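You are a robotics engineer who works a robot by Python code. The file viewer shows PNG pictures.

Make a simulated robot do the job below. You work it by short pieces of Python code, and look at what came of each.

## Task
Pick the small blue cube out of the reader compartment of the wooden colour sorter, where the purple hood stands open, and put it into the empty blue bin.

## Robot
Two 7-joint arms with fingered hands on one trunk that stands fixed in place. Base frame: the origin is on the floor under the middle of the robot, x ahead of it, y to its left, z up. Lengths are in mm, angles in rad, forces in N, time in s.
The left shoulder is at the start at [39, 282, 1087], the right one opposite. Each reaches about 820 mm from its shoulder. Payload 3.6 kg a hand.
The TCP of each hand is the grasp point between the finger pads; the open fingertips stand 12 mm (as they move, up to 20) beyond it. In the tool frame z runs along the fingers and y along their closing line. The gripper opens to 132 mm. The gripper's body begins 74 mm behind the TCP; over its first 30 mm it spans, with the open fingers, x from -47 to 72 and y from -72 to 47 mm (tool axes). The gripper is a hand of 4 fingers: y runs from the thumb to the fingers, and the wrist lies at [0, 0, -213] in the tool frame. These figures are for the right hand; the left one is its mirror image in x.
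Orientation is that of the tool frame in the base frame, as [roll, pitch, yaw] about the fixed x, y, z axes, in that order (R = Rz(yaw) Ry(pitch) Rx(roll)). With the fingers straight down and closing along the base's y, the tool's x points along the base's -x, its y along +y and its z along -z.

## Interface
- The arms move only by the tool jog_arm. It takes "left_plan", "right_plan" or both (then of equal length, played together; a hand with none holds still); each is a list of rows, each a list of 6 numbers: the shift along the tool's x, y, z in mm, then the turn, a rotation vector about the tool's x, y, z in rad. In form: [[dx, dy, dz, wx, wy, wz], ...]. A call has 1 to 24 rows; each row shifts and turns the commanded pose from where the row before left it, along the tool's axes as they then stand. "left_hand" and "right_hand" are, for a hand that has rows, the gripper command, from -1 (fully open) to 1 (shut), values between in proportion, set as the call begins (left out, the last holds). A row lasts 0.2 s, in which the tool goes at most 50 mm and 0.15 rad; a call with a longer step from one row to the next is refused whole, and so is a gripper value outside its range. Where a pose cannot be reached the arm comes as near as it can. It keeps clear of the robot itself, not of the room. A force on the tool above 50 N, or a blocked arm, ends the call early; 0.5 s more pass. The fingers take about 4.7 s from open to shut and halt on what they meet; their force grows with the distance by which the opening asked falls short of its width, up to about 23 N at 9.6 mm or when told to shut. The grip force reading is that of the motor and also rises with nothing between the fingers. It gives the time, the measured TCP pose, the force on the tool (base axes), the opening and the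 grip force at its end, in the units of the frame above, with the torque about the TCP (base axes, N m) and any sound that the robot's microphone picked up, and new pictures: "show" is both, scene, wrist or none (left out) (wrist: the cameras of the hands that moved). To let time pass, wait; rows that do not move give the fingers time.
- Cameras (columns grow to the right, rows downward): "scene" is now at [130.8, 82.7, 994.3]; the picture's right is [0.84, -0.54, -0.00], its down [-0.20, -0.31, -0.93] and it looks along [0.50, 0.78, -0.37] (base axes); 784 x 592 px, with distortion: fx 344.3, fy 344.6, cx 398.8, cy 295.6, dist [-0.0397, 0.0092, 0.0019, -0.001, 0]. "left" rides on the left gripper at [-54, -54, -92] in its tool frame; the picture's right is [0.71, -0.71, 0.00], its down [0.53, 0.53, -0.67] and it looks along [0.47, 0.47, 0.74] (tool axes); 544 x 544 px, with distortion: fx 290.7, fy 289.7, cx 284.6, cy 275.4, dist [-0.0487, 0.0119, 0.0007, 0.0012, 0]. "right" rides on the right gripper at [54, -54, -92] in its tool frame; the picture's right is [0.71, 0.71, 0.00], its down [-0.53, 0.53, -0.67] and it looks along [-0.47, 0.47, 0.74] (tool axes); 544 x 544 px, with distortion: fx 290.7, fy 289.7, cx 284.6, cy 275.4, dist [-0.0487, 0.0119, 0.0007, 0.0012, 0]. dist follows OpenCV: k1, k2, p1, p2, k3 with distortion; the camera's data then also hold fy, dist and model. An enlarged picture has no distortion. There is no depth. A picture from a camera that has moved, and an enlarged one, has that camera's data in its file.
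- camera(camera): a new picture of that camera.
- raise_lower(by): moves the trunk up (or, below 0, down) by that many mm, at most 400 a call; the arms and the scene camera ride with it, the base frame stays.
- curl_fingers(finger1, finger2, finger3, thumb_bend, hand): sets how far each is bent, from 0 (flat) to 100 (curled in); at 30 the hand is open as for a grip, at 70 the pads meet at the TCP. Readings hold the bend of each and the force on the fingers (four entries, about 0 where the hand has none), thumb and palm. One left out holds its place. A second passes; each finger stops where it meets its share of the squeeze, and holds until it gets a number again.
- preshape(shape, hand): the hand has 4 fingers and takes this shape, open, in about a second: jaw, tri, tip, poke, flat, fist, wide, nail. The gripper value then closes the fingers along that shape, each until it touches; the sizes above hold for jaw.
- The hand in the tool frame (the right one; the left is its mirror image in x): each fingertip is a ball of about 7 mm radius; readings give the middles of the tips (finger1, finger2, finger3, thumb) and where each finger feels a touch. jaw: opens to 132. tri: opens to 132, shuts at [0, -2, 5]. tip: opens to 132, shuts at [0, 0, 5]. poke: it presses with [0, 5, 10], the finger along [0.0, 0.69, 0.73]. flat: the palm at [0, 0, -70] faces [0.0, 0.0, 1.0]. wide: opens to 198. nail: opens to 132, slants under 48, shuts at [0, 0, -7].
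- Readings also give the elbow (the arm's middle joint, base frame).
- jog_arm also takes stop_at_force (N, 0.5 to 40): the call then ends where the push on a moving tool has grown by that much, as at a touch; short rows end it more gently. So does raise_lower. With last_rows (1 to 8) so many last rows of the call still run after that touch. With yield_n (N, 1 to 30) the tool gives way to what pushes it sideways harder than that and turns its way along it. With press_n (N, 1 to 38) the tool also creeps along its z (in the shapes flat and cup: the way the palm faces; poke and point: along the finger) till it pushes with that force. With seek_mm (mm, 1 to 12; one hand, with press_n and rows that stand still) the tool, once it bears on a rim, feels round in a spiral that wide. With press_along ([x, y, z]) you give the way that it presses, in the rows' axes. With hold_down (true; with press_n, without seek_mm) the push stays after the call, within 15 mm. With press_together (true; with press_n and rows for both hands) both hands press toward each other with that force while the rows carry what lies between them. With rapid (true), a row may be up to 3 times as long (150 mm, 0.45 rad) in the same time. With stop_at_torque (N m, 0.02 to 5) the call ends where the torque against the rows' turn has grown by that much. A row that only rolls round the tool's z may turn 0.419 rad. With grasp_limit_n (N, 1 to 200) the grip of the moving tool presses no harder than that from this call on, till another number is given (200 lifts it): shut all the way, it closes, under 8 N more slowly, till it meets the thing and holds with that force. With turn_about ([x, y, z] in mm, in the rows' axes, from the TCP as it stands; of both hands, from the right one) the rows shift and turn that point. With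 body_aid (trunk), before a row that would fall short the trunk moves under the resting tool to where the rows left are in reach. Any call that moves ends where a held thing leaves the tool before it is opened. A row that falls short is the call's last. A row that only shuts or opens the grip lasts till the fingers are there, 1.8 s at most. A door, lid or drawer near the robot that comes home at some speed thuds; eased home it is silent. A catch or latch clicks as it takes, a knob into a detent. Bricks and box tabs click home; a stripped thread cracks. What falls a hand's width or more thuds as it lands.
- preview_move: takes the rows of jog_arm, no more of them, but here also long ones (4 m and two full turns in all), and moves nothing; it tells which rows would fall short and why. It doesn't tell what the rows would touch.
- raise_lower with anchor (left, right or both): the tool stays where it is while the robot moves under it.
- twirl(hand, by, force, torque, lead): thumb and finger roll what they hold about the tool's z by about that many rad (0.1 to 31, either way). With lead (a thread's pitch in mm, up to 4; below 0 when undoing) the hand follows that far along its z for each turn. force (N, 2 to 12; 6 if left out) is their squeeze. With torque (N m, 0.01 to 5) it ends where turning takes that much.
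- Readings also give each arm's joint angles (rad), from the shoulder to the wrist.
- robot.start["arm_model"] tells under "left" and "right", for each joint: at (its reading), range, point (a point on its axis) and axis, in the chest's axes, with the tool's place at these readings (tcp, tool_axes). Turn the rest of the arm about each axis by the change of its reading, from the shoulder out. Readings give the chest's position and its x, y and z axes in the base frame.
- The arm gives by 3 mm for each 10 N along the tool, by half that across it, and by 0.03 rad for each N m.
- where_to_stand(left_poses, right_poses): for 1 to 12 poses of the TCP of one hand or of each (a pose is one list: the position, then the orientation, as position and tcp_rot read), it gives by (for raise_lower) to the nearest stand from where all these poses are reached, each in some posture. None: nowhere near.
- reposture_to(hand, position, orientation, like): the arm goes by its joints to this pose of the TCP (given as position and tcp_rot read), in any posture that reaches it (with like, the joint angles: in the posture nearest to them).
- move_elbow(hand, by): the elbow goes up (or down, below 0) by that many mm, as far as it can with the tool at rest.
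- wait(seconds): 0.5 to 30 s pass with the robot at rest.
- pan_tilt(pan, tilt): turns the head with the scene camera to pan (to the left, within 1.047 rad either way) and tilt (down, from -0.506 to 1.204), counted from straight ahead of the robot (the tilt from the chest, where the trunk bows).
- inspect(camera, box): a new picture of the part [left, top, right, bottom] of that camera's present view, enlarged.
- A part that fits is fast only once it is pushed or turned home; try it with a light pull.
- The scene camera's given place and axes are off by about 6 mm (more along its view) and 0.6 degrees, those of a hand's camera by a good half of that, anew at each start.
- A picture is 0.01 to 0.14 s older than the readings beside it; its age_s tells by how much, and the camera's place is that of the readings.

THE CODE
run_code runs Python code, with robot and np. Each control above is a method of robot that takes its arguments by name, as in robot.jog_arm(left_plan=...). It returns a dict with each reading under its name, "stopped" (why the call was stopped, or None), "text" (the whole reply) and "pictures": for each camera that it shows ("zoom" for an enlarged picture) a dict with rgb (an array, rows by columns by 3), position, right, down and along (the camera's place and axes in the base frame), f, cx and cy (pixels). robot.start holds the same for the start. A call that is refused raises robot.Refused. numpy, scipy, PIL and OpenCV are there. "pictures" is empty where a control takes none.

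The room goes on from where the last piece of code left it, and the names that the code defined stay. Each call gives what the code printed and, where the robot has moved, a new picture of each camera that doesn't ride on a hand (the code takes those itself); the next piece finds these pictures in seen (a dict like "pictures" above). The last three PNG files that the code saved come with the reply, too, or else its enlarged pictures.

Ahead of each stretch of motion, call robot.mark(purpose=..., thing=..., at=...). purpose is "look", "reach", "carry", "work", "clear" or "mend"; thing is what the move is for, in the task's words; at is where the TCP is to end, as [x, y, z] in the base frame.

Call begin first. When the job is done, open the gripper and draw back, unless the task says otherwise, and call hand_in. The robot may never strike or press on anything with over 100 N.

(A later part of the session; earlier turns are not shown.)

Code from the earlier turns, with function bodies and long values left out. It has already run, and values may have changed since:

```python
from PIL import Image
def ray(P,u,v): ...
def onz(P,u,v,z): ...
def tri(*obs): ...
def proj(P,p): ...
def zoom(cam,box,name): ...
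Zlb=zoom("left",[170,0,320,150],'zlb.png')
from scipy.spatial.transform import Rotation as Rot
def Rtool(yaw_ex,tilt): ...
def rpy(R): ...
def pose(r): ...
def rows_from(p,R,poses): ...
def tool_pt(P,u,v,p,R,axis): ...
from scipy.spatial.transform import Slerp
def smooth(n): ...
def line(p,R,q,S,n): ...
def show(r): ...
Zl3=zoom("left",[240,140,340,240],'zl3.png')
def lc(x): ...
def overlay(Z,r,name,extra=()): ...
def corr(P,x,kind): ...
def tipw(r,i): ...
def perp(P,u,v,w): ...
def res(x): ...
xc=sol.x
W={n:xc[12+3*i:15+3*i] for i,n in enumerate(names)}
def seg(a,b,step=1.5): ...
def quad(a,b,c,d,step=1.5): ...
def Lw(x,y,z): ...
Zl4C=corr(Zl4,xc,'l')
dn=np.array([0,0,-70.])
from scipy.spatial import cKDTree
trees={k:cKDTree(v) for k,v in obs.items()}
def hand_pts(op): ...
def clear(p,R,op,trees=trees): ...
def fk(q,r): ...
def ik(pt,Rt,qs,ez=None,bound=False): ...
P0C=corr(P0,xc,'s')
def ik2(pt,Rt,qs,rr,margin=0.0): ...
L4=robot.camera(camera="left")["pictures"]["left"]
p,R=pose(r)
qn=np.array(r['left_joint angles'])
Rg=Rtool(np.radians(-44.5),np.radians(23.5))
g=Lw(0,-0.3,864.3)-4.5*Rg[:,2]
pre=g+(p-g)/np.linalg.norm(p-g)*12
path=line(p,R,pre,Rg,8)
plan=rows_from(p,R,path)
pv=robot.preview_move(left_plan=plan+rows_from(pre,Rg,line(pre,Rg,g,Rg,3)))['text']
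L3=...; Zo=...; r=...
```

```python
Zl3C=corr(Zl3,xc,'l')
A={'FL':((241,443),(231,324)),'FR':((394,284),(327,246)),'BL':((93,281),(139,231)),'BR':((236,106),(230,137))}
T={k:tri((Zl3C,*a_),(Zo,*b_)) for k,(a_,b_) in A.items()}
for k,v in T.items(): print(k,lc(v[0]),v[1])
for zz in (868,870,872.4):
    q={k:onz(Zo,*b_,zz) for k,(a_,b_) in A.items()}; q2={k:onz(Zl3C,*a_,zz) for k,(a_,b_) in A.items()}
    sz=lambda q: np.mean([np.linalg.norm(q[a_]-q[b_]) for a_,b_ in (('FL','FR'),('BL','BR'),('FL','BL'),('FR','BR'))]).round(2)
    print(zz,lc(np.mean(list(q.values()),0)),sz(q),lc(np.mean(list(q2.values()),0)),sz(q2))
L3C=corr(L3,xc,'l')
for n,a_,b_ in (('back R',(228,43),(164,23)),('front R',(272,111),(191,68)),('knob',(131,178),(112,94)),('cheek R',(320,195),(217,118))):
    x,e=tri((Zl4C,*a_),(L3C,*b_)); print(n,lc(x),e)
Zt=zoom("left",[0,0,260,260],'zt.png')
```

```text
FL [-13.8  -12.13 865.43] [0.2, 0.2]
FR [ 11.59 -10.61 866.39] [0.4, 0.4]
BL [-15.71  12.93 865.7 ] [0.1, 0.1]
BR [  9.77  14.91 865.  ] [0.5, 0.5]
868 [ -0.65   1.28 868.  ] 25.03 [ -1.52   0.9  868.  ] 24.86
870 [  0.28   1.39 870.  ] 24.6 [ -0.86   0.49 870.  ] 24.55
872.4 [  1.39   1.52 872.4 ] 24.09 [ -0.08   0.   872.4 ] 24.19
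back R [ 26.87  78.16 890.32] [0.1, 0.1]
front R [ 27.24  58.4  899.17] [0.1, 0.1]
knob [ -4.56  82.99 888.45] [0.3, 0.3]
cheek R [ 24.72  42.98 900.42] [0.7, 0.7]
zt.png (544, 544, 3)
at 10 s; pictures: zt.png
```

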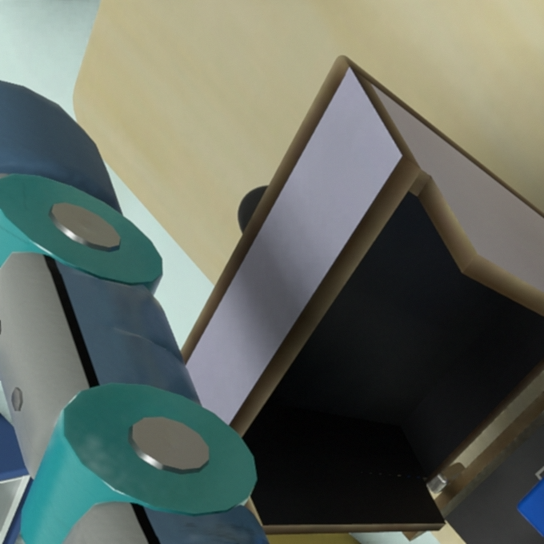

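```python
print('hood now',[lc(onz(L3C,191,68,z_)) for z_ in (908,911)],[lc(onz(L3C,164,23,z_)) for z_ in (901,905)])
p,R=pose(r)
g=Lw(0.4,1.0,862.7)-4.5*Rg[:,2]; print(g,clear(g,Rg,49))
plan=rows_from(p,R,line(p,R,g,Rg,4))
pv=robot.preview_move(left_plan=plan)['text']; print(pv)
if 'every row' in pv:
    robot.mark(purpose="reach",thing="small blue cube",at=[float(v) for v in g])
    r=robot.jog_arm(left_plan=plan,left_hand=0.42,stop_at_force=4); show(r)
    p,R=pose(r)
    if r['stopped'] is None and np.linalg.norm(p-g)<2.5:
        r=robot.jog_arm(left_plan=[[0]*6],left_hand=1,grasp_limit_n=8); show(r)
    Za=corr(robot.inspect(camera="scene",box=[355,95,475,185])["pictures"]["zoom"],xc,'s'); Image.fromarray(Za['rgb']).save('oa.png')
    Zo=corr(robot.inspect(camera="left",box=[190,150,410,370])["pictures"]["zoom"],xc,'l'); overlay(Zo,r,'ob.png')
    L3=robot.camera(camera="left")["pictures"]["left"]; Image.fromarray(L3['rgb']).save('l3.png')
```

```text
hood now [array([ 29.87,  53.25, 908.  ]), array([ 30.79,  51.46, 911.  ])] [array([ 29.84,  70.25, 901.  ]), array([ 30.97,  67.24, 905.  ])]
[592.53 602.94 866.83] {'green': 5.5, 'fwall': 12.9, 'bwall': 13.8, 'floor': 6.9, 'deck': 35.2, 'hood': 5.5}
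every row is in reach
left fingertips at the last pose, as now bent (base frame): [[652.0, 663.0, 912.0], [572.0, 626.0, 861.0], [528.0, 538.0, 836.0], [617.0, 582.0, 861.0]]
stopped None
clock 11.6
left_position [592.6, 603.3, 865.5]
left_tcp_rot [-3.141, 0.41, -2.351]
left_contact_force [-0.1, 0.0, 0.4]
left_ft_torque [0.0, 0.0, 0.0]
left_width 38.4
left_finger_force 0.0
left_finger forces [0.0, 0.0, 0.1, 0.0, 0.1, 0.0]
left_fingertips [[-97.4, 0.0, -9.7], [0.3, 25.7, 5.0], [97.3, -0.6, -9.7], [-0.3, -26.0, 5.2]]
left_joint angles [-0.984, 2.529, 0.794, 0.873, -1.058, 1.131, -0.873]
left_elbow [250.4, 473.5, 1075.4]
chest position [37.6, -0.1, 938.0]
stopped None
clock 13.1
left_position [592.6, 603.0, 865.6]
left_tcp_rot [-3.141, 0.41, -2.352]
left_contact_force [1.9, -0.4, 0.0]
left_ft_torque [-0.01, 0.0, -0.01]
left_width 21.8
left_finger_force 8.1
left_finger forces [0.3, 7.4, 0.0, 0.1, 7.5, 0.0]
left_fingertips [[-89.6, 0.0, -3.7], [-0.2, 16.9, 5.0], [90.3, -0.2, -4.0], [-0.5, -16.2, 5.7]]
left_joint angles [-0.984, 2.529, 0.794, 0.874, -1.058, 1.131, -0.873]
left_elbow [250.4, 473.5, 1075.4]
chest position [37.6, -0.1, 938.0]
left_touch: [-, [0.3, 12.6, 4.9], -, [0.0, -12.5, 5.0]]
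ob.png -362 -147 9.66
ob.png 178 326 5.45
ob.png 530 523 4.49
ob.png 313 216 6.18
at 13 s; pictures: scene, oa.png, ob.png, l3.png
```

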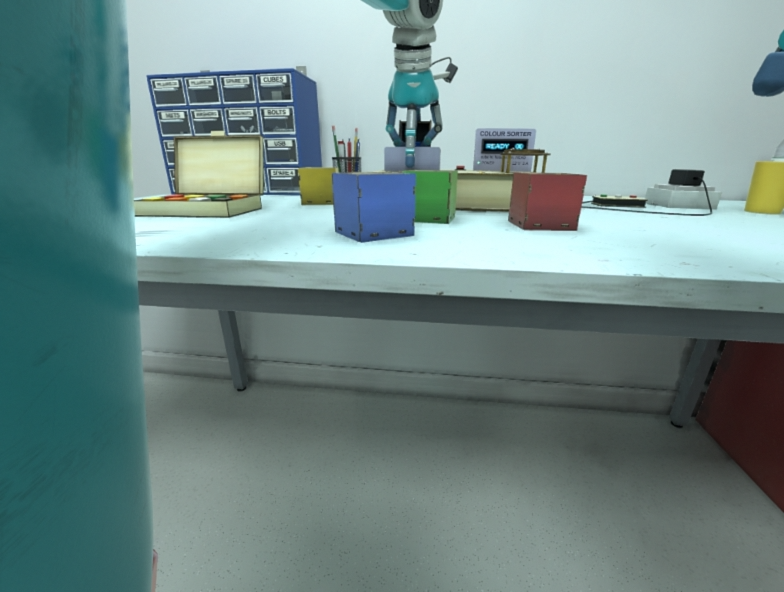

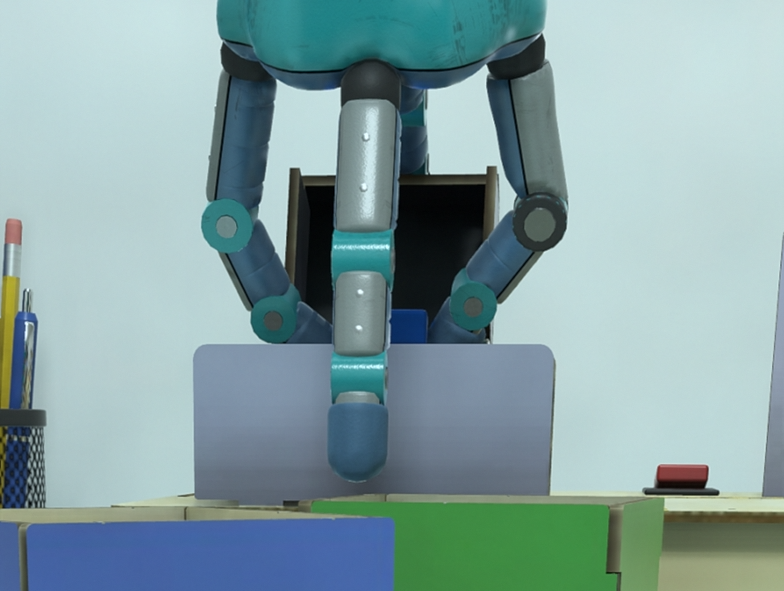

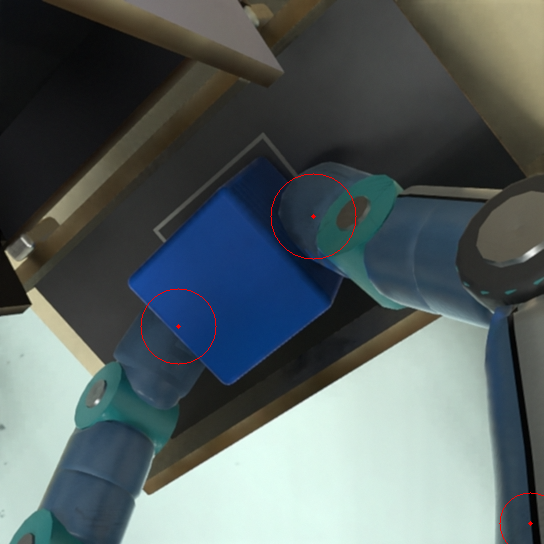

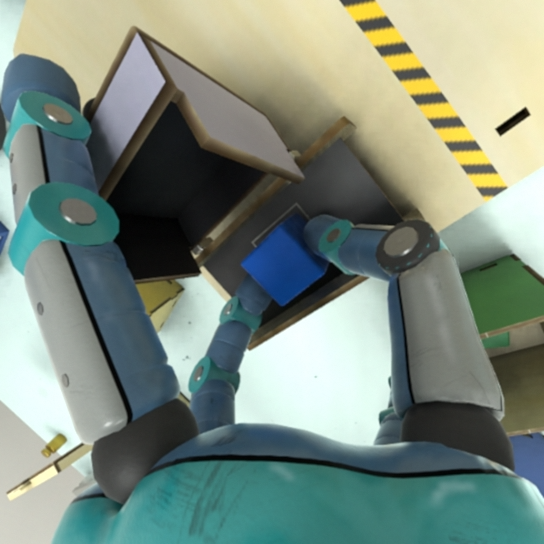

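```python
def hand_pts(op):
    k=(op-22)/27.3
    pin=[(35,-74,9),(44.7+10.3*k,-32-4*k,8.5),(28.7+13.1*k,-5.5-3*k,8),(17+14.2*k,5,7.5)]
    spl=[(35,-74,9),(63,-43.5,9),(80,-20.5,8.5),(90,-3.8,7.8)]
    out=[]
    for ch,ax in ((pin,1),(spl,0)):
        c=np.vstack([seg(ch[i],ch[i+1],3) for i in range(3)])
        for s in (1,-1):
            q=np.zeros((len(c),4)); q[:,ax]=s*c[:,0]; q[:,2]=c[:,1]; q[:,3]=c[:,2]; out.append(q)
    out.append(np.array([[0,0,-110,48],[-54,-54,-100,24]]))
    return np.vstack(out)
bF,bL,bN=W['bin far'],W['bin left'],W['bin near']; bR=bF+bN-bL; bc=(bF+bN)/2
def bin_tree(cs):
    c=np.mean(cs,0); o=[]
    for s in (1,0.92):
        k=[c+(x-c)*s for x in cs]; o+=[quad(k[i],k[(i+1)%4],k[(i+1)%4]+dn,k[i]+dn) for i in range(4)]
    return cKDTree(np.vstack(o))
trees['blue']=bin_tree([bF,bL,bN,bR])
ZlbC=corr(Zlb,xc,'l')
for zz in (758,762,766): print('floor diag',zz,np.linalg.norm(onz(ZlbC,143,176,zz)-onz(ZlbC,467,220,zz)).round(1))
print('rim inner diag',np.linalg.norm(onz(ZlbC,90,190,826.5)-onz(ZlbC,479,238,826.5)))
yb=np.arctan2(*(bR-bL)[[1,0]]); print(bc,np.degrees(yb))
Rb=Rtool(yb,np.radians(23.5))
p,R=pose(r)
above=np.array([bc[0],bc[1],856.])
from scipy.interpolate import BSpline
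def spline_path(ctrl,R,S,n):
    ctrl=np.array(ctrl,float); k=min(3,len(ctrl)-1); m=len(ctrl)
    kn=np.r_[[0]*k,np.linspace(0,1,m-k+1),[1]*k]; c=BSpline(kn,ctrl,k)(np.linspace(0,1,600))
    L=np.r_[0,np.cumsum(np.linalg.norm(np.diff(c,axis=0),axis=1))]; sl=Slerp([0,1],Rot.from_matrix([R,S]))
    return [(np.array([np.interp(s*L[-1],L,c[:,i]) for i in range(3)]), sl(float(np.clip((s-0.1)/0.8,0,1))).as_matrix()) for s in smooth(n)]
up=np.array([0,0,1.])
path=spline_path([p,p+30*up,p+52*up,(p+above)/2+58*up,above+52*up,above+25*up,above],R,Rb,20)
for a_,b_ in path: 
    c=clear(a_,b_,22); print(a_.round(0),lc(a_).round(0),c['hood'],c['green'],c['blue'])
plan=rows_from(p,R,path)
pv=robot.preview_move(left_plan=plan+rows_from(above,Rb,line(above,Rb,above-35*up,Rb,4)))['text']; print(pv)
for zz in (826,823,820,817): print(zz,[clear(np.array([bc[0],bc[1],zz]),Rb,op)['blue'] for op in (22,29,32)])
```

```text
floor diag 758 97.0
floor diag 762 96.0
floor diag 766 94.9
rim inner diag 95.75431615242552
[386.2 436.  826.8] -50.43489269953764
[593. 603. 868.] [  0.  -1. 868.] 0.0 6.8 122.8
[593. 603. 875.] [  0.  -1. 875.] 5.7 12.2 123.4
[592. 603. 886.] [  0.  -1. 886.] 14.6 22.0 124.9
[590. 601. 900.] [  0.  -4. 900.] 22.3 35.2 125.3
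[579. 592. 911.] [ -1. -18. 911.] 32.6 45.4 116.6
[564. 580. 915.] [ -3. -37. 915.] 34.2 49.4 101.0
[547. 566. 917.] [ -6. -59. 917.] 43.2 51.0 84.0
[528. 551. 918.] [ -8. -83. 918.] 53.8 51.6 67.7
[509. 535. 917.] [ -11. -108.  917.] 70.2 56.9 55.2
[489. 520. 917.] [ -14. -133.  917.] 90.3 70.1 50.1
[470. 504. 916.] [ -16. -158.  916.] 112.2 77.6 50.4
[451. 488. 914.] [ -19. -182.  914.] 134.0 76.9 54.4
[432. 473. 911.] [ -21. -206.  911.] 154.6 81.6 45.9
[415. 460. 908.] [ -24. -227.  908.] 173.2 89.8 40.2
[400. 448. 901.] [ -26. -247.  901.] 188.7 98.5 36.3
[390. 439. 890.] [ -27. -260.  890.] 197.8 97.6 33.2
[387. 436. 876.] [ -27. -264.  876.] 198.5 84.7 27.8
[386. 436. 865.] [ -27. -265.  865.] 197.0 74.2 24.7
[386. 436. 858.] [ -27. -265.  858.] 196.1 67.6 23.6
[386. 436. 856.] [ -27. -265.  856.] 195.8 65.2 23.2
every row is in reach
left fingertips at the last pose, as now bent (base frame): [[449.0, 487.0, 861.0], [377.0, 450.0, 817.0], [321.0, 382.0, 790.0], [398.0, 425.0, 817.0]]
826 [3.6, 2.0, 1.4]
823 [1.7, 0.3, -0.5]
820 [-0.2, -1.6, -2.3]
817 [-2.0, -3.5, -4.1]
at 13 s; pictures: scene
```

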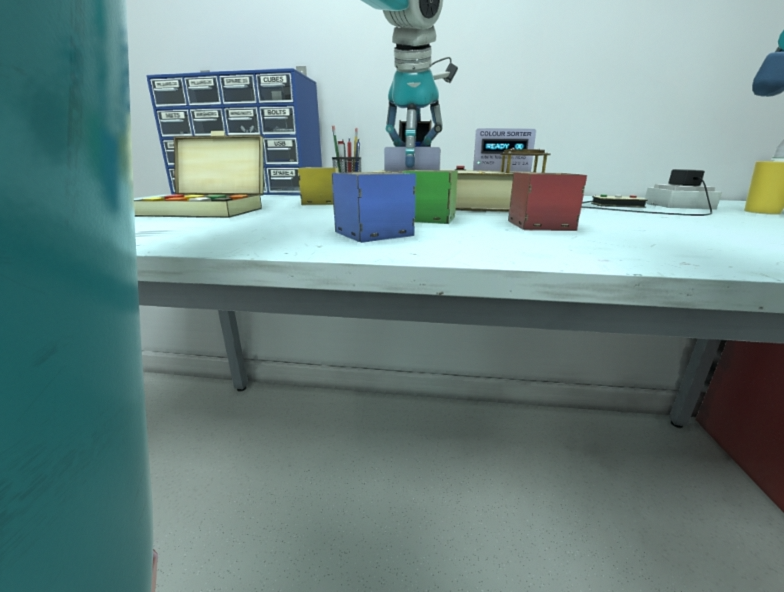

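```python
eyb=np.array([-np.sin(yb),np.cos(yb),0])
above=np.array([bc[0],bc[1],856.])+2.5*eyb
path=spline_path([p,p+30*up,p+52*up,(p+above)/2+58*up,above+52*up,above+25*up,above],R,Rb,20)
plan=rows_from(p,R,path)
pv=robot.preview_move(left_plan=plan)['text']; print(pv)
if 'every row' in pv:
    robot.mark(purpose="carry",thing="small blue cube into the blue bin",at=[float(above[0]),float(above[1]),823.])
    r=robot.jog_arm(left_plan=plan); show(r); print('want',above,np.round(rpy(Rb),3).tolist())
    Za=corr(robot.inspect(camera="scene",box=[280,100,480,250])["pictures"]["zoom"],xc,'s'); overlay(Za,r,'oa.png',[bF,bL,bN,bR])
    L5=corr(robot.camera(camera="left")["pictures"]["left"],xc,'l'); overlay(L5,r,'l5.png',[bF,bL,bN,bR])
    Zo=corr(robot.inspect(camera="left",box=[150,80,430,360])["pictures"]["zoom"],xc,'l'); overlay(Zo,r,'ob.png',[bF,bL,bN,bR])
```

```text
every row is in reach
left fingertips at the last pose, as now bent (base frame): [[451.0, 489.0, 896.0], [379.0, 451.0, 852.0], [323.0, 383.0, 824.0], [400.0, 426.0, 852.0]]
stopped None
clock 17.6
left_position [389.2, 436.7, 856.7]
left_tcp_rot [3.14, 0.41, -2.453]
left_contact_force [0.1, 0.0, -0.5]
left_ft_torque [0.01, 0.02, 0.04]
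left_width 21.8
left_finger_force 8.0
left_finger forces [0.1, 7.5, 0.1, 0.0, 7.5, 0.1]
left_fingertips [[-74.7, 0.6, 4.6], [-0.1, 18.2, 5.2], [74.7, -0.5, 3.3], [-0.5, -16.2, 5.7]]
left_joint angles [-0.26, 1.929, 0.709, 2.248, -1.55, 1.513, -0.066]
left_elbow [103.6, 568.2, 1049.6]
chest position [37.4, -0.2, 938.0]
left_touch: [-, [0.0, 12.8, 4.7], -, [0.0, -12.3, 5.2]]
want [388.12 437.6  856.  ] [-3.142, 0.41, -2.451]
oa.png 422 104 2.94
oa.png 312 193 3.29
oa.png 299 301 3.82
oa.png 422 195 3.34
l5.png 118 126 3.29
l5.png 259 278 2.2
l5.png 385 334 1.85
l5.png 315 232 2.5
ob.png -62 91 6.2
ob.png 213 387 4.14
ob.png 452 493 3.49
ob.png 320 299 4.72
at 18 s; pictures: scene, oa.png, l5.png, ob.png
```

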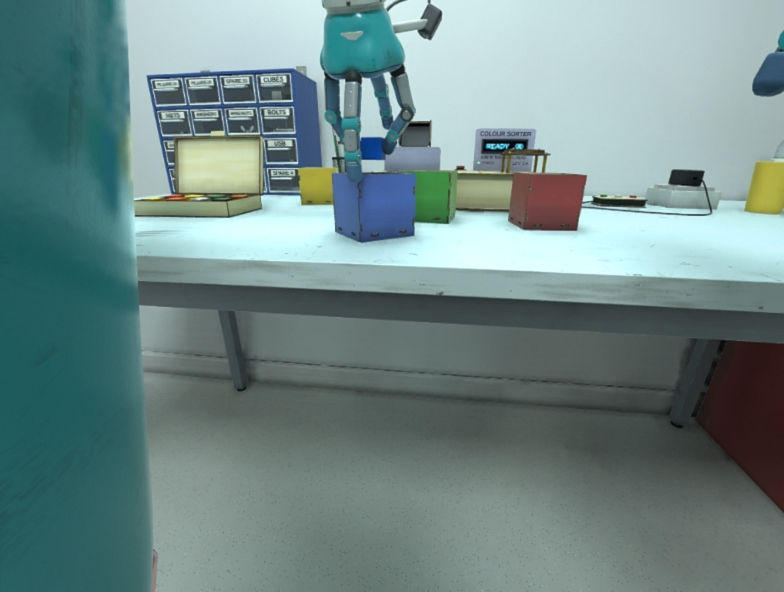

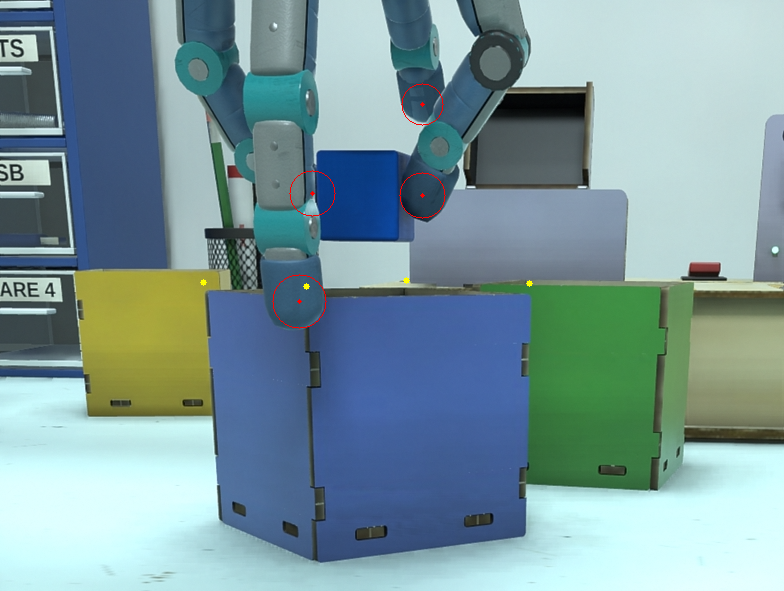

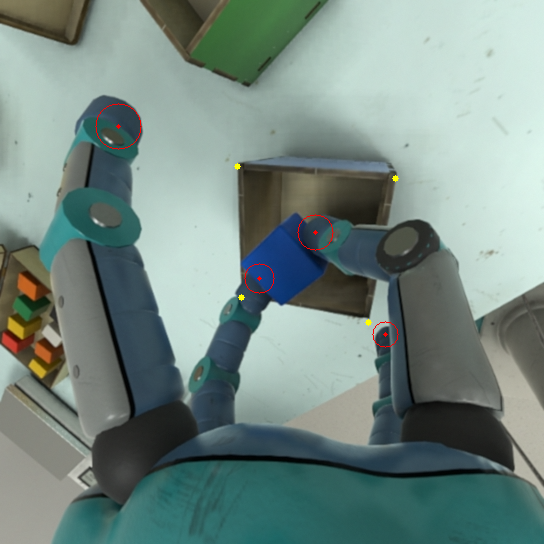

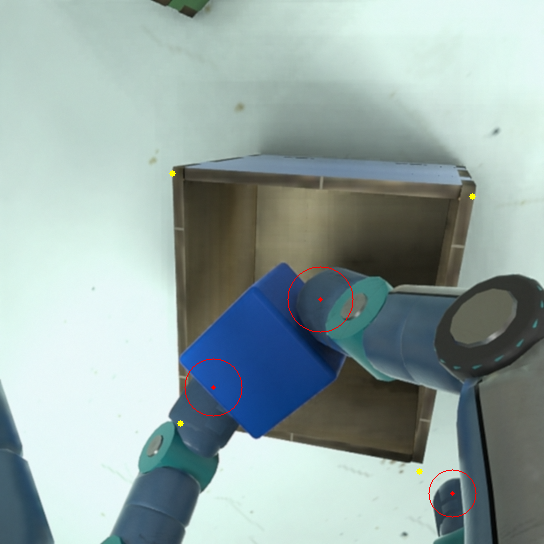

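```python
zr=824.5
bF2,bR2,bN2=[onz(Zo,u,v,zr) for u,v in ((172,166),(476,181),(424,463))]; bL2=bF2+bN2-bR2; bc2=(bF2+bN2)/2
print(bF2,bR2,bN2,bc2,np.linalg.norm(bF2-bR2),np.linalg.norm(bN2-bR2),np.degrees(np.arctan2(*(bF2-bN2)[[1,0]]))-90)
trees['blue']=bin_tree([bF2,bL2,bN2,bR2])
def hand_pts2(op,sp):
    k=(op-22)/27.3; j=(sp-74)/22.
    pin=[(35,-74,9),(44.7+10.3*k,-32-4*k,8.5),(28.7+13.1*k,-5.5-3*k,8),(17+14.2*k,5,7.5)]
    spl=[(35,-74,9),(59+6*j,-39.7-5.8*j,9),(69.3+14.7*j,-12.5-12*j,8.5),(sp,4.5-14*j if j>0 else 5.5,7.8)]
    out=[]
    for ch,ax in ((pin,1),(spl,0)):
        c=np.vstack([seg(ch[i],ch[i+1],2) for i in range(3)]); o=[]
        for s in (1,-1):
            q=np.zeros((len(c),4)); q[:,ax]=s*c[:,0]; q[:,2]=c[:,1]; q[:,3]=c[:,2]; o.append(q)
        out.append(np.vstack(o))
    return out
def cl2(p,R,H,k): return round(float((trees[k].query(p+H[:,:3]@R.T)[0]-H[:,3]).min()),1)
for th in (6,10,14):
    Rr=Rtool(yb,np.radians(th))
    for zz in (826,823,820):
        pr=np.array([bc2[0],bc2[1],zz])+eyb*10*np.sin(np.radians(th))
        print(th,zz,'pinch',[cl2(pr,Rr,hand_pts2(op,74)[0],'blue') for op in (22,29,32)],'spare/blue',[cl2(pr,Rr,hand_pts2(22,sp)[1],'blue') for sp in (66,74)],'spare/green',[cl2(pr,Rr,hand_pts2(22,sp)[1],'green') for sp in (74,86,98)])
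```

```text
[428.07 469.5  824.5 ] [422.01 395.45 824.5 ] [346.93 401.91 824.5 ] [387.5  435.71 824.5 ] 74.2989018914943 75.35870229827061 -50.206362162954385
6 826 pinch [7.1, 5.5, 4.9] spare/blue [2.3, 8.9] spare/green [19.2, 13.7, 16.5]
6 823 pinch [5.9, 4.0, 3.2] spare/blue [2.0, 8.3] spare/green [19.1, 12.2, 13.9]
6 820 pinch [4.8, 3.0, 2.2] spare/blue [1.5, 7.5] spare/green [19.1, 11.0, 11.5]
10 826 pinch [6.9, 5.3, 4.6] spare/blue [1.2, 7.4] spare/green [19.8, 17.6, 22.5]
10 823 pinch [5.7, 3.8, 3.1] spare/blue [1.0, 6.8] spare/green [19.1, 15.6, 19.8]
10 820 pinch [4.8, 2.9, 2.1] spare/blue [0.7, 6.2] spare/green [18.8, 13.8, 17.1]
14 826 pinch [6.6, 5.1, 4.4] spare/blue [-0.3, 6.0] spare/green [21.6, 22.4, 28.6]
14 823 pinch [5.5, 3.6, 2.9] spare/blue [-0.3, 5.6] spare/green [20.4, 20.1, 25.9]
14 820 pinch [4.7, 2.7, 1.9] spare/blue [-0.3, 5.2] spare/green [19.6, 17.9, 23.1]
at 18 s; pictures: none, as the robot has not moved
```

```python
c=robot.camera(camera="left"); print(c['text'])
L6=corr(c['pictures']['left'],xc,'l'); overlay(L6,r,'l6.png')
print(r['left_bend'])
```

```text
taken
l6.png 118 126 3.29
l6.png 259 278 2.2
l6.png 385 334 1.85
l6.png 315 232 2.5
[28.0, 64.0, 28.0, 64.0]
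at 18 s; pictures: l6.png
```

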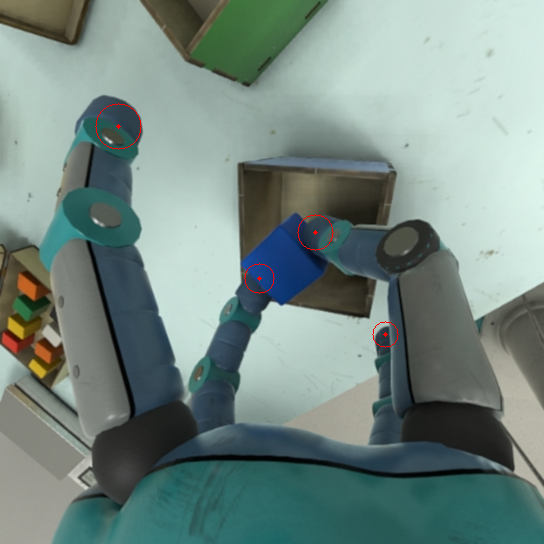

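```python
p,R=pose(r)
Rr=Rtool(np.radians(-50.3),np.radians(8)); pr=np.array([bc2[0],bc2[1],822.5])+eyb*1.0
path=line(p,R,pr,Rr,7)
print([(cl2(a_,b_,hand_pts2(22,74)[0],'blue'),cl2(a_,b_,hand_pts2(22,74)[1],'blue')) for a_,b_ in path])
plan=rows_from(p,R,path)
pv=robot.preview_move(left_plan=plan)['text']; print(pv)
if 'every row' in pv:
    robot.mark(purpose="carry",thing="small blue cube into the blue bin",at=[float(v) for v in pr])
    r=robot.jog_arm(left_plan=plan,stop_at_force=3); show(r); print('want',pr,np.round(rpy(Rr),3).tolist())
    Za=corr(robot.inspect(camera="scene",box=[280,100,480,250])["pictures"]["zoom"],xc,'s'); Image.fromarray(Za['rgb']).save('oa.png')
    Zo2=corr(robot.inspect(camera="left",box=[150,130,430,410])["pictures"]["zoom"],xc,'l'); overlay(Zo2,r,'ob.png',[bF2,bL2,bN2,bR2])
```

```text
[(24.8, 3.7), (21.2, 5.1), (16.9, 6.8), (13.0, 7.9), (9.1, 8.2), (6.6, 8.0), (5.8, 7.8)]
every row is in reach
left fingertips at the last pose, as now bent (base frame): [[445.0, 485.0, 829.0], [376.0, 451.0, 817.0], [331.0, 389.0, 808.0], [398.0, 425.0, 817.0]]
stopped None
clock 19.7
left_position [388.0, 437.7, 822.9]
left_tcp_rot [3.141, 0.137, -2.449]
left_contact_force [0.1, 0.1, -1.0]
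left_ft_torque [0.01, -0.02, 0.03]
left_width 21.8
left_finger_force 8.2
left_finger forces [0.0, 7.5, 0.0, 0.0, 7.5, 0.1]
left_fingertips [[-74.7, 0.6, 4.6], [-0.1, 18.2, 5.2], [74.7, -0.5, 3.3], [-0.5, -16.2, 5.7]]
left_joint angles [-0.344, 2.005, 0.623, 2.072, -1.311, 1.401, -0.244]
left_elbow [114.1, 561.4, 1063.2]
chest position [37.5, -0.3, 938.0]
left_touch: [-, [-0.6, 13.0, 5.7], -, [0.6, -12.2, 4.5]]
want [388.27 436.35 822.5 ] [3.142, 0.14, -2.449]
ob.png -79 -6 6.29
ob.png 205 291 4.19
ob.png 448 397 3.53
ob.png 311 203 4.78
at 20 s; pictures: scene, oa.png, ob.png
```

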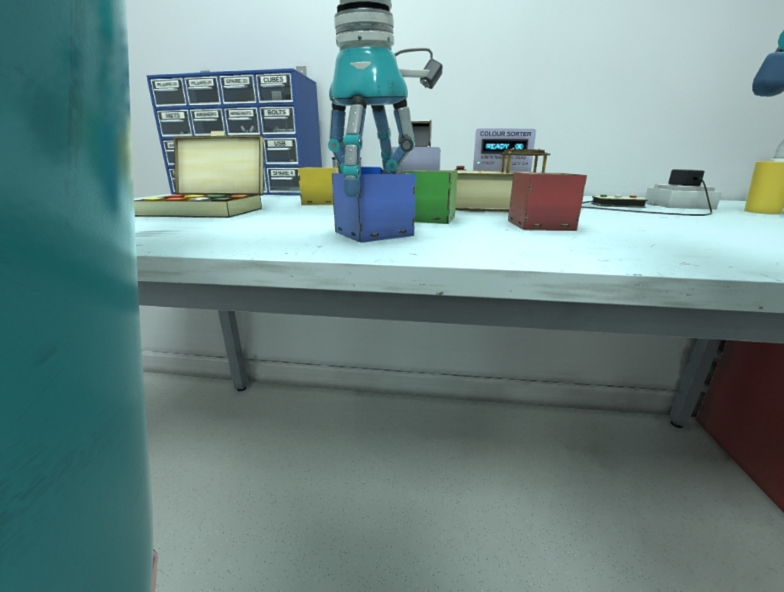

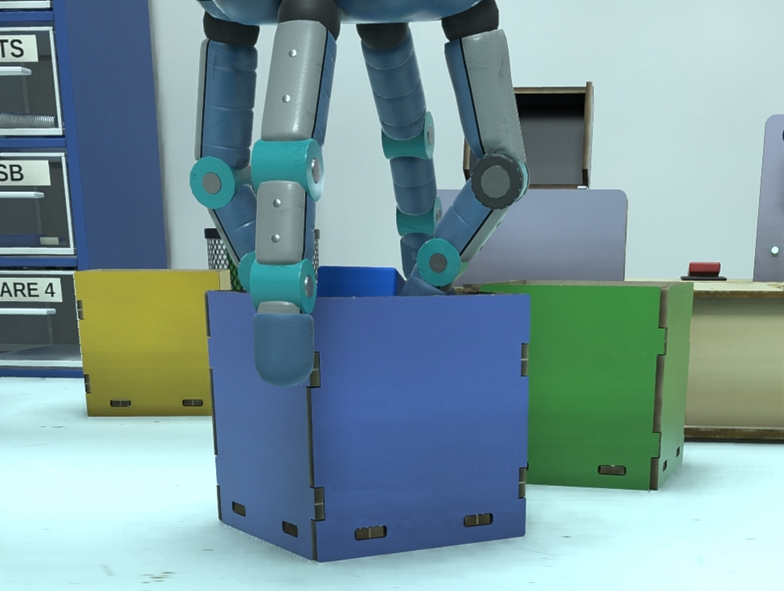

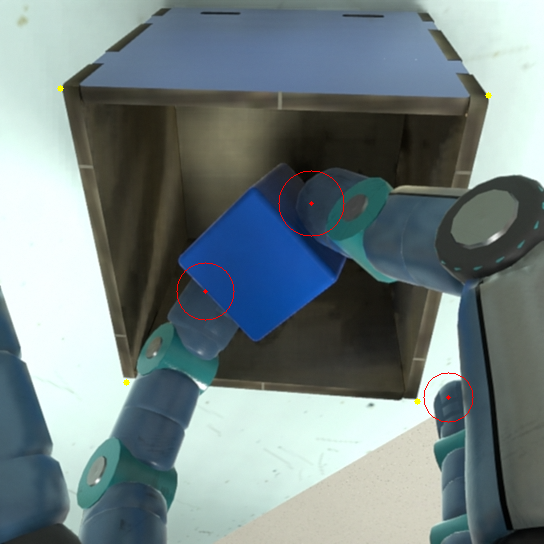

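```python
p,R=pose(r)
robot.mark(purpose="clear",thing="small blue cube in the blue bin",at=[float(v) for v in p])
r=robot.jog_arm(left_plan=[[0]*6],left_hand=0.545); show(r)
Zo3=corr(robot.inspect(camera="left",box=[150,100,430,380])["pictures"]["zoom"],xc,'l'); Image.fromarray(Zo3['rgb']).save('ob.png')
print([l for l in r['text'].splitlines() if not l.startswith(('left_','right_'))])
```

```text
stopped None
clock 21.0
left_position [387.9, 437.8, 823.1]
left_tcp_rot [3.141, 0.138, -2.452]
left_contact_force [0.8, -0.8, -0.3]
left_ft_torque [0.0, 0.01, 0.0]
left_width 29.2
left_finger_force 0.1
left_finger forces [0.0, 0.0, 0.0, 0.0, 0.1, 0.0]
left_fingertips [[-93.7, 0.1, -6.9], [0.2, 20.7, 4.5], [93.0, -0.5, -6.0], [0.3, -21.4, 5.2]]
left_joint angles [-0.344, 2.004, 0.623, 2.072, -1.311, 1.401, -0.243]
left_elbow [114.1, 561.4, 1063.2]
chest position [37.4, -0.1, 938.0]
['clock: 21.0', "left joints allow a turn about the tool's z of: [2.618, -3.142]", 'trunk travel left (down, up): [-213.0, 463.0]', 'chest position: [37.4, -0.1, 938.0]', 'chest axes: [[0.9848, -0.0001, -0.1739], [0.0001, 1.0, -0.0001], [0.1739, 0.0001, 0.9848]]', 'head pan, tilt: [0.902, 0.38]']
at 21 s; pictures: scene, ob.png
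```

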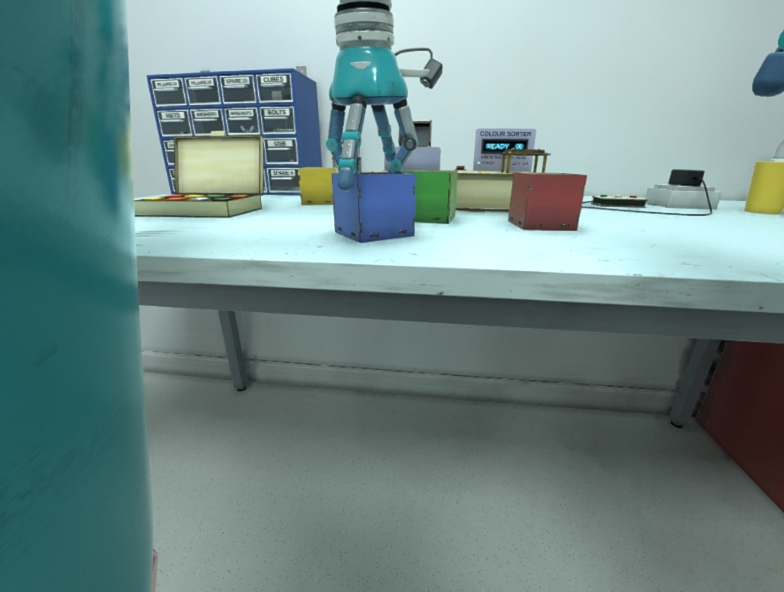

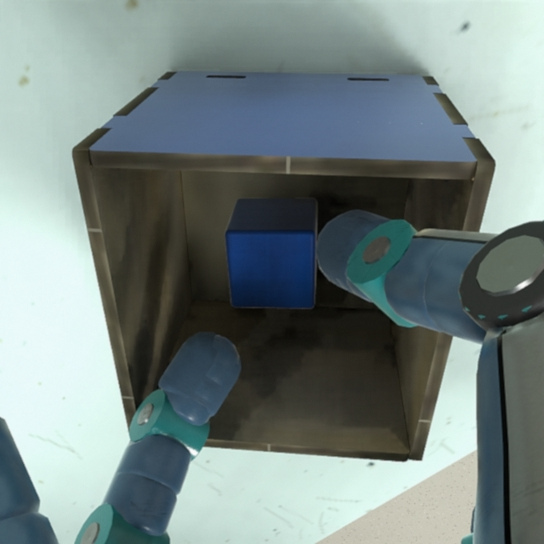

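```python
p,R=pose(r)
m=p+28*up; end=p+140*up-15*eyb
pl1=rows_from(p,R,line(p,R,m,R,3)); pl2=rows_from(m,R,line(m,R,end,R,12))
pv=robot.preview_move(left_plan=pl1+pl2)['text']; print(pv)
if 'every row' in pv:
    robot.mark(purpose="clear",thing="blue bin",at=[float(v) for v in end])
    r=robot.jog_arm(left_plan=pl1)
    if r['stopped'] is None:
        r=robot.jog_arm(left_plan=pl2,left_hand=-1)
    show(r)
    L7=robot.camera(camera="left")["pictures"]["left"]; Image.fromarray(L7['rgb']).save('l7.png')
    Zf=zoom("scene",[280,100,480,250],'zf.png')
```

```text
every row is in reach
left fingertips at the last pose, as now bent (base frame): [[446.0, 485.0, 982.0], [363.0, 444.0, 957.0], [305.0, 368.0, 955.0], [390.0, 411.0, 957.0]]
stopped None
clock 25.1
left_position [376.2, 427.0, 963.6]
left_tcp_rot [3.14, 0.138, -2.451]
left_contact_force [0.1, 0.8, 0.0]
left_ft_torque [0.0, -0.01, -0.04]
left_width 130.7
left_finger_force 0.1
left_finger forces [0.0, 0.1, 0.1, 0.0, 0.0, 0.1]
left_fingertips [[-96.2, 0.4, -8.0], [0.4, 73.8, 4.4], [95.7, -0.1, -8.9], [0.0, -72.2, 5.1]]
left_joint angles [-0.183, 2.068, 0.852, 1.864, -1.1, 1.777, -0.295]
left_elbow [116.6, 548.8, 1094.7]
chest position [37.4, -0.1, 937.8]
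zf.png (591, 784, 3)
at 25 s; pictures: scene, l7.png, zf.png
```

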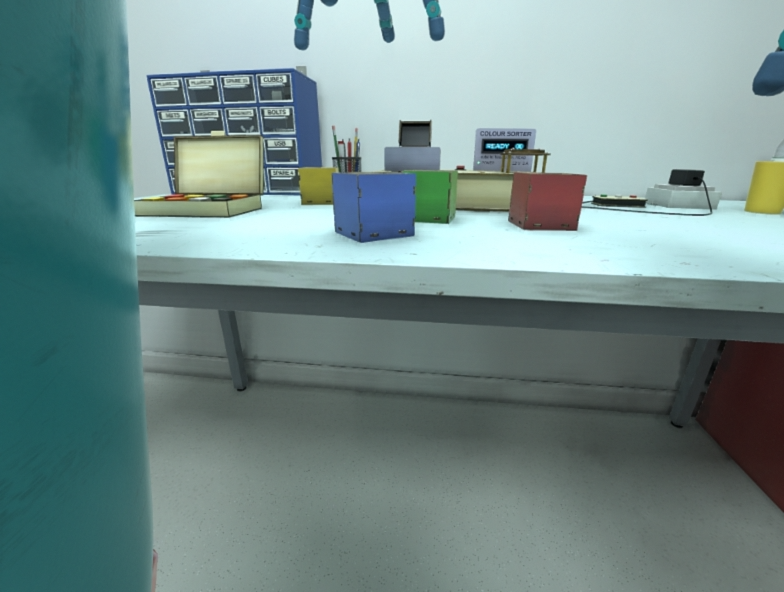

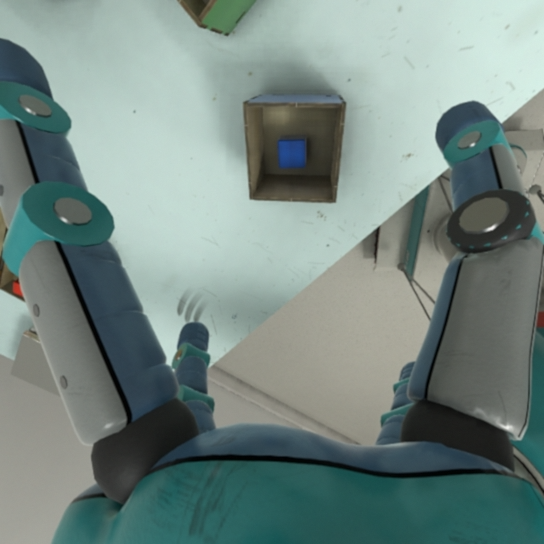

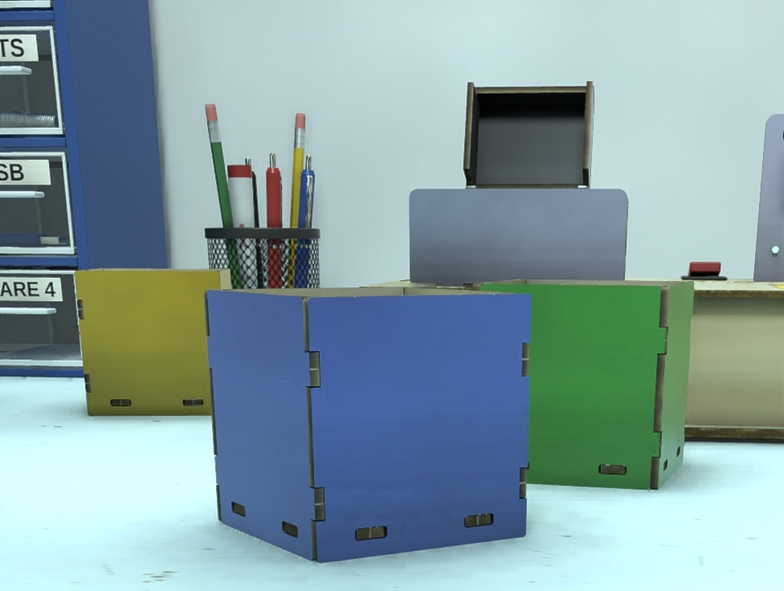

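Request:
hand_in()

```text
Handed in.
```

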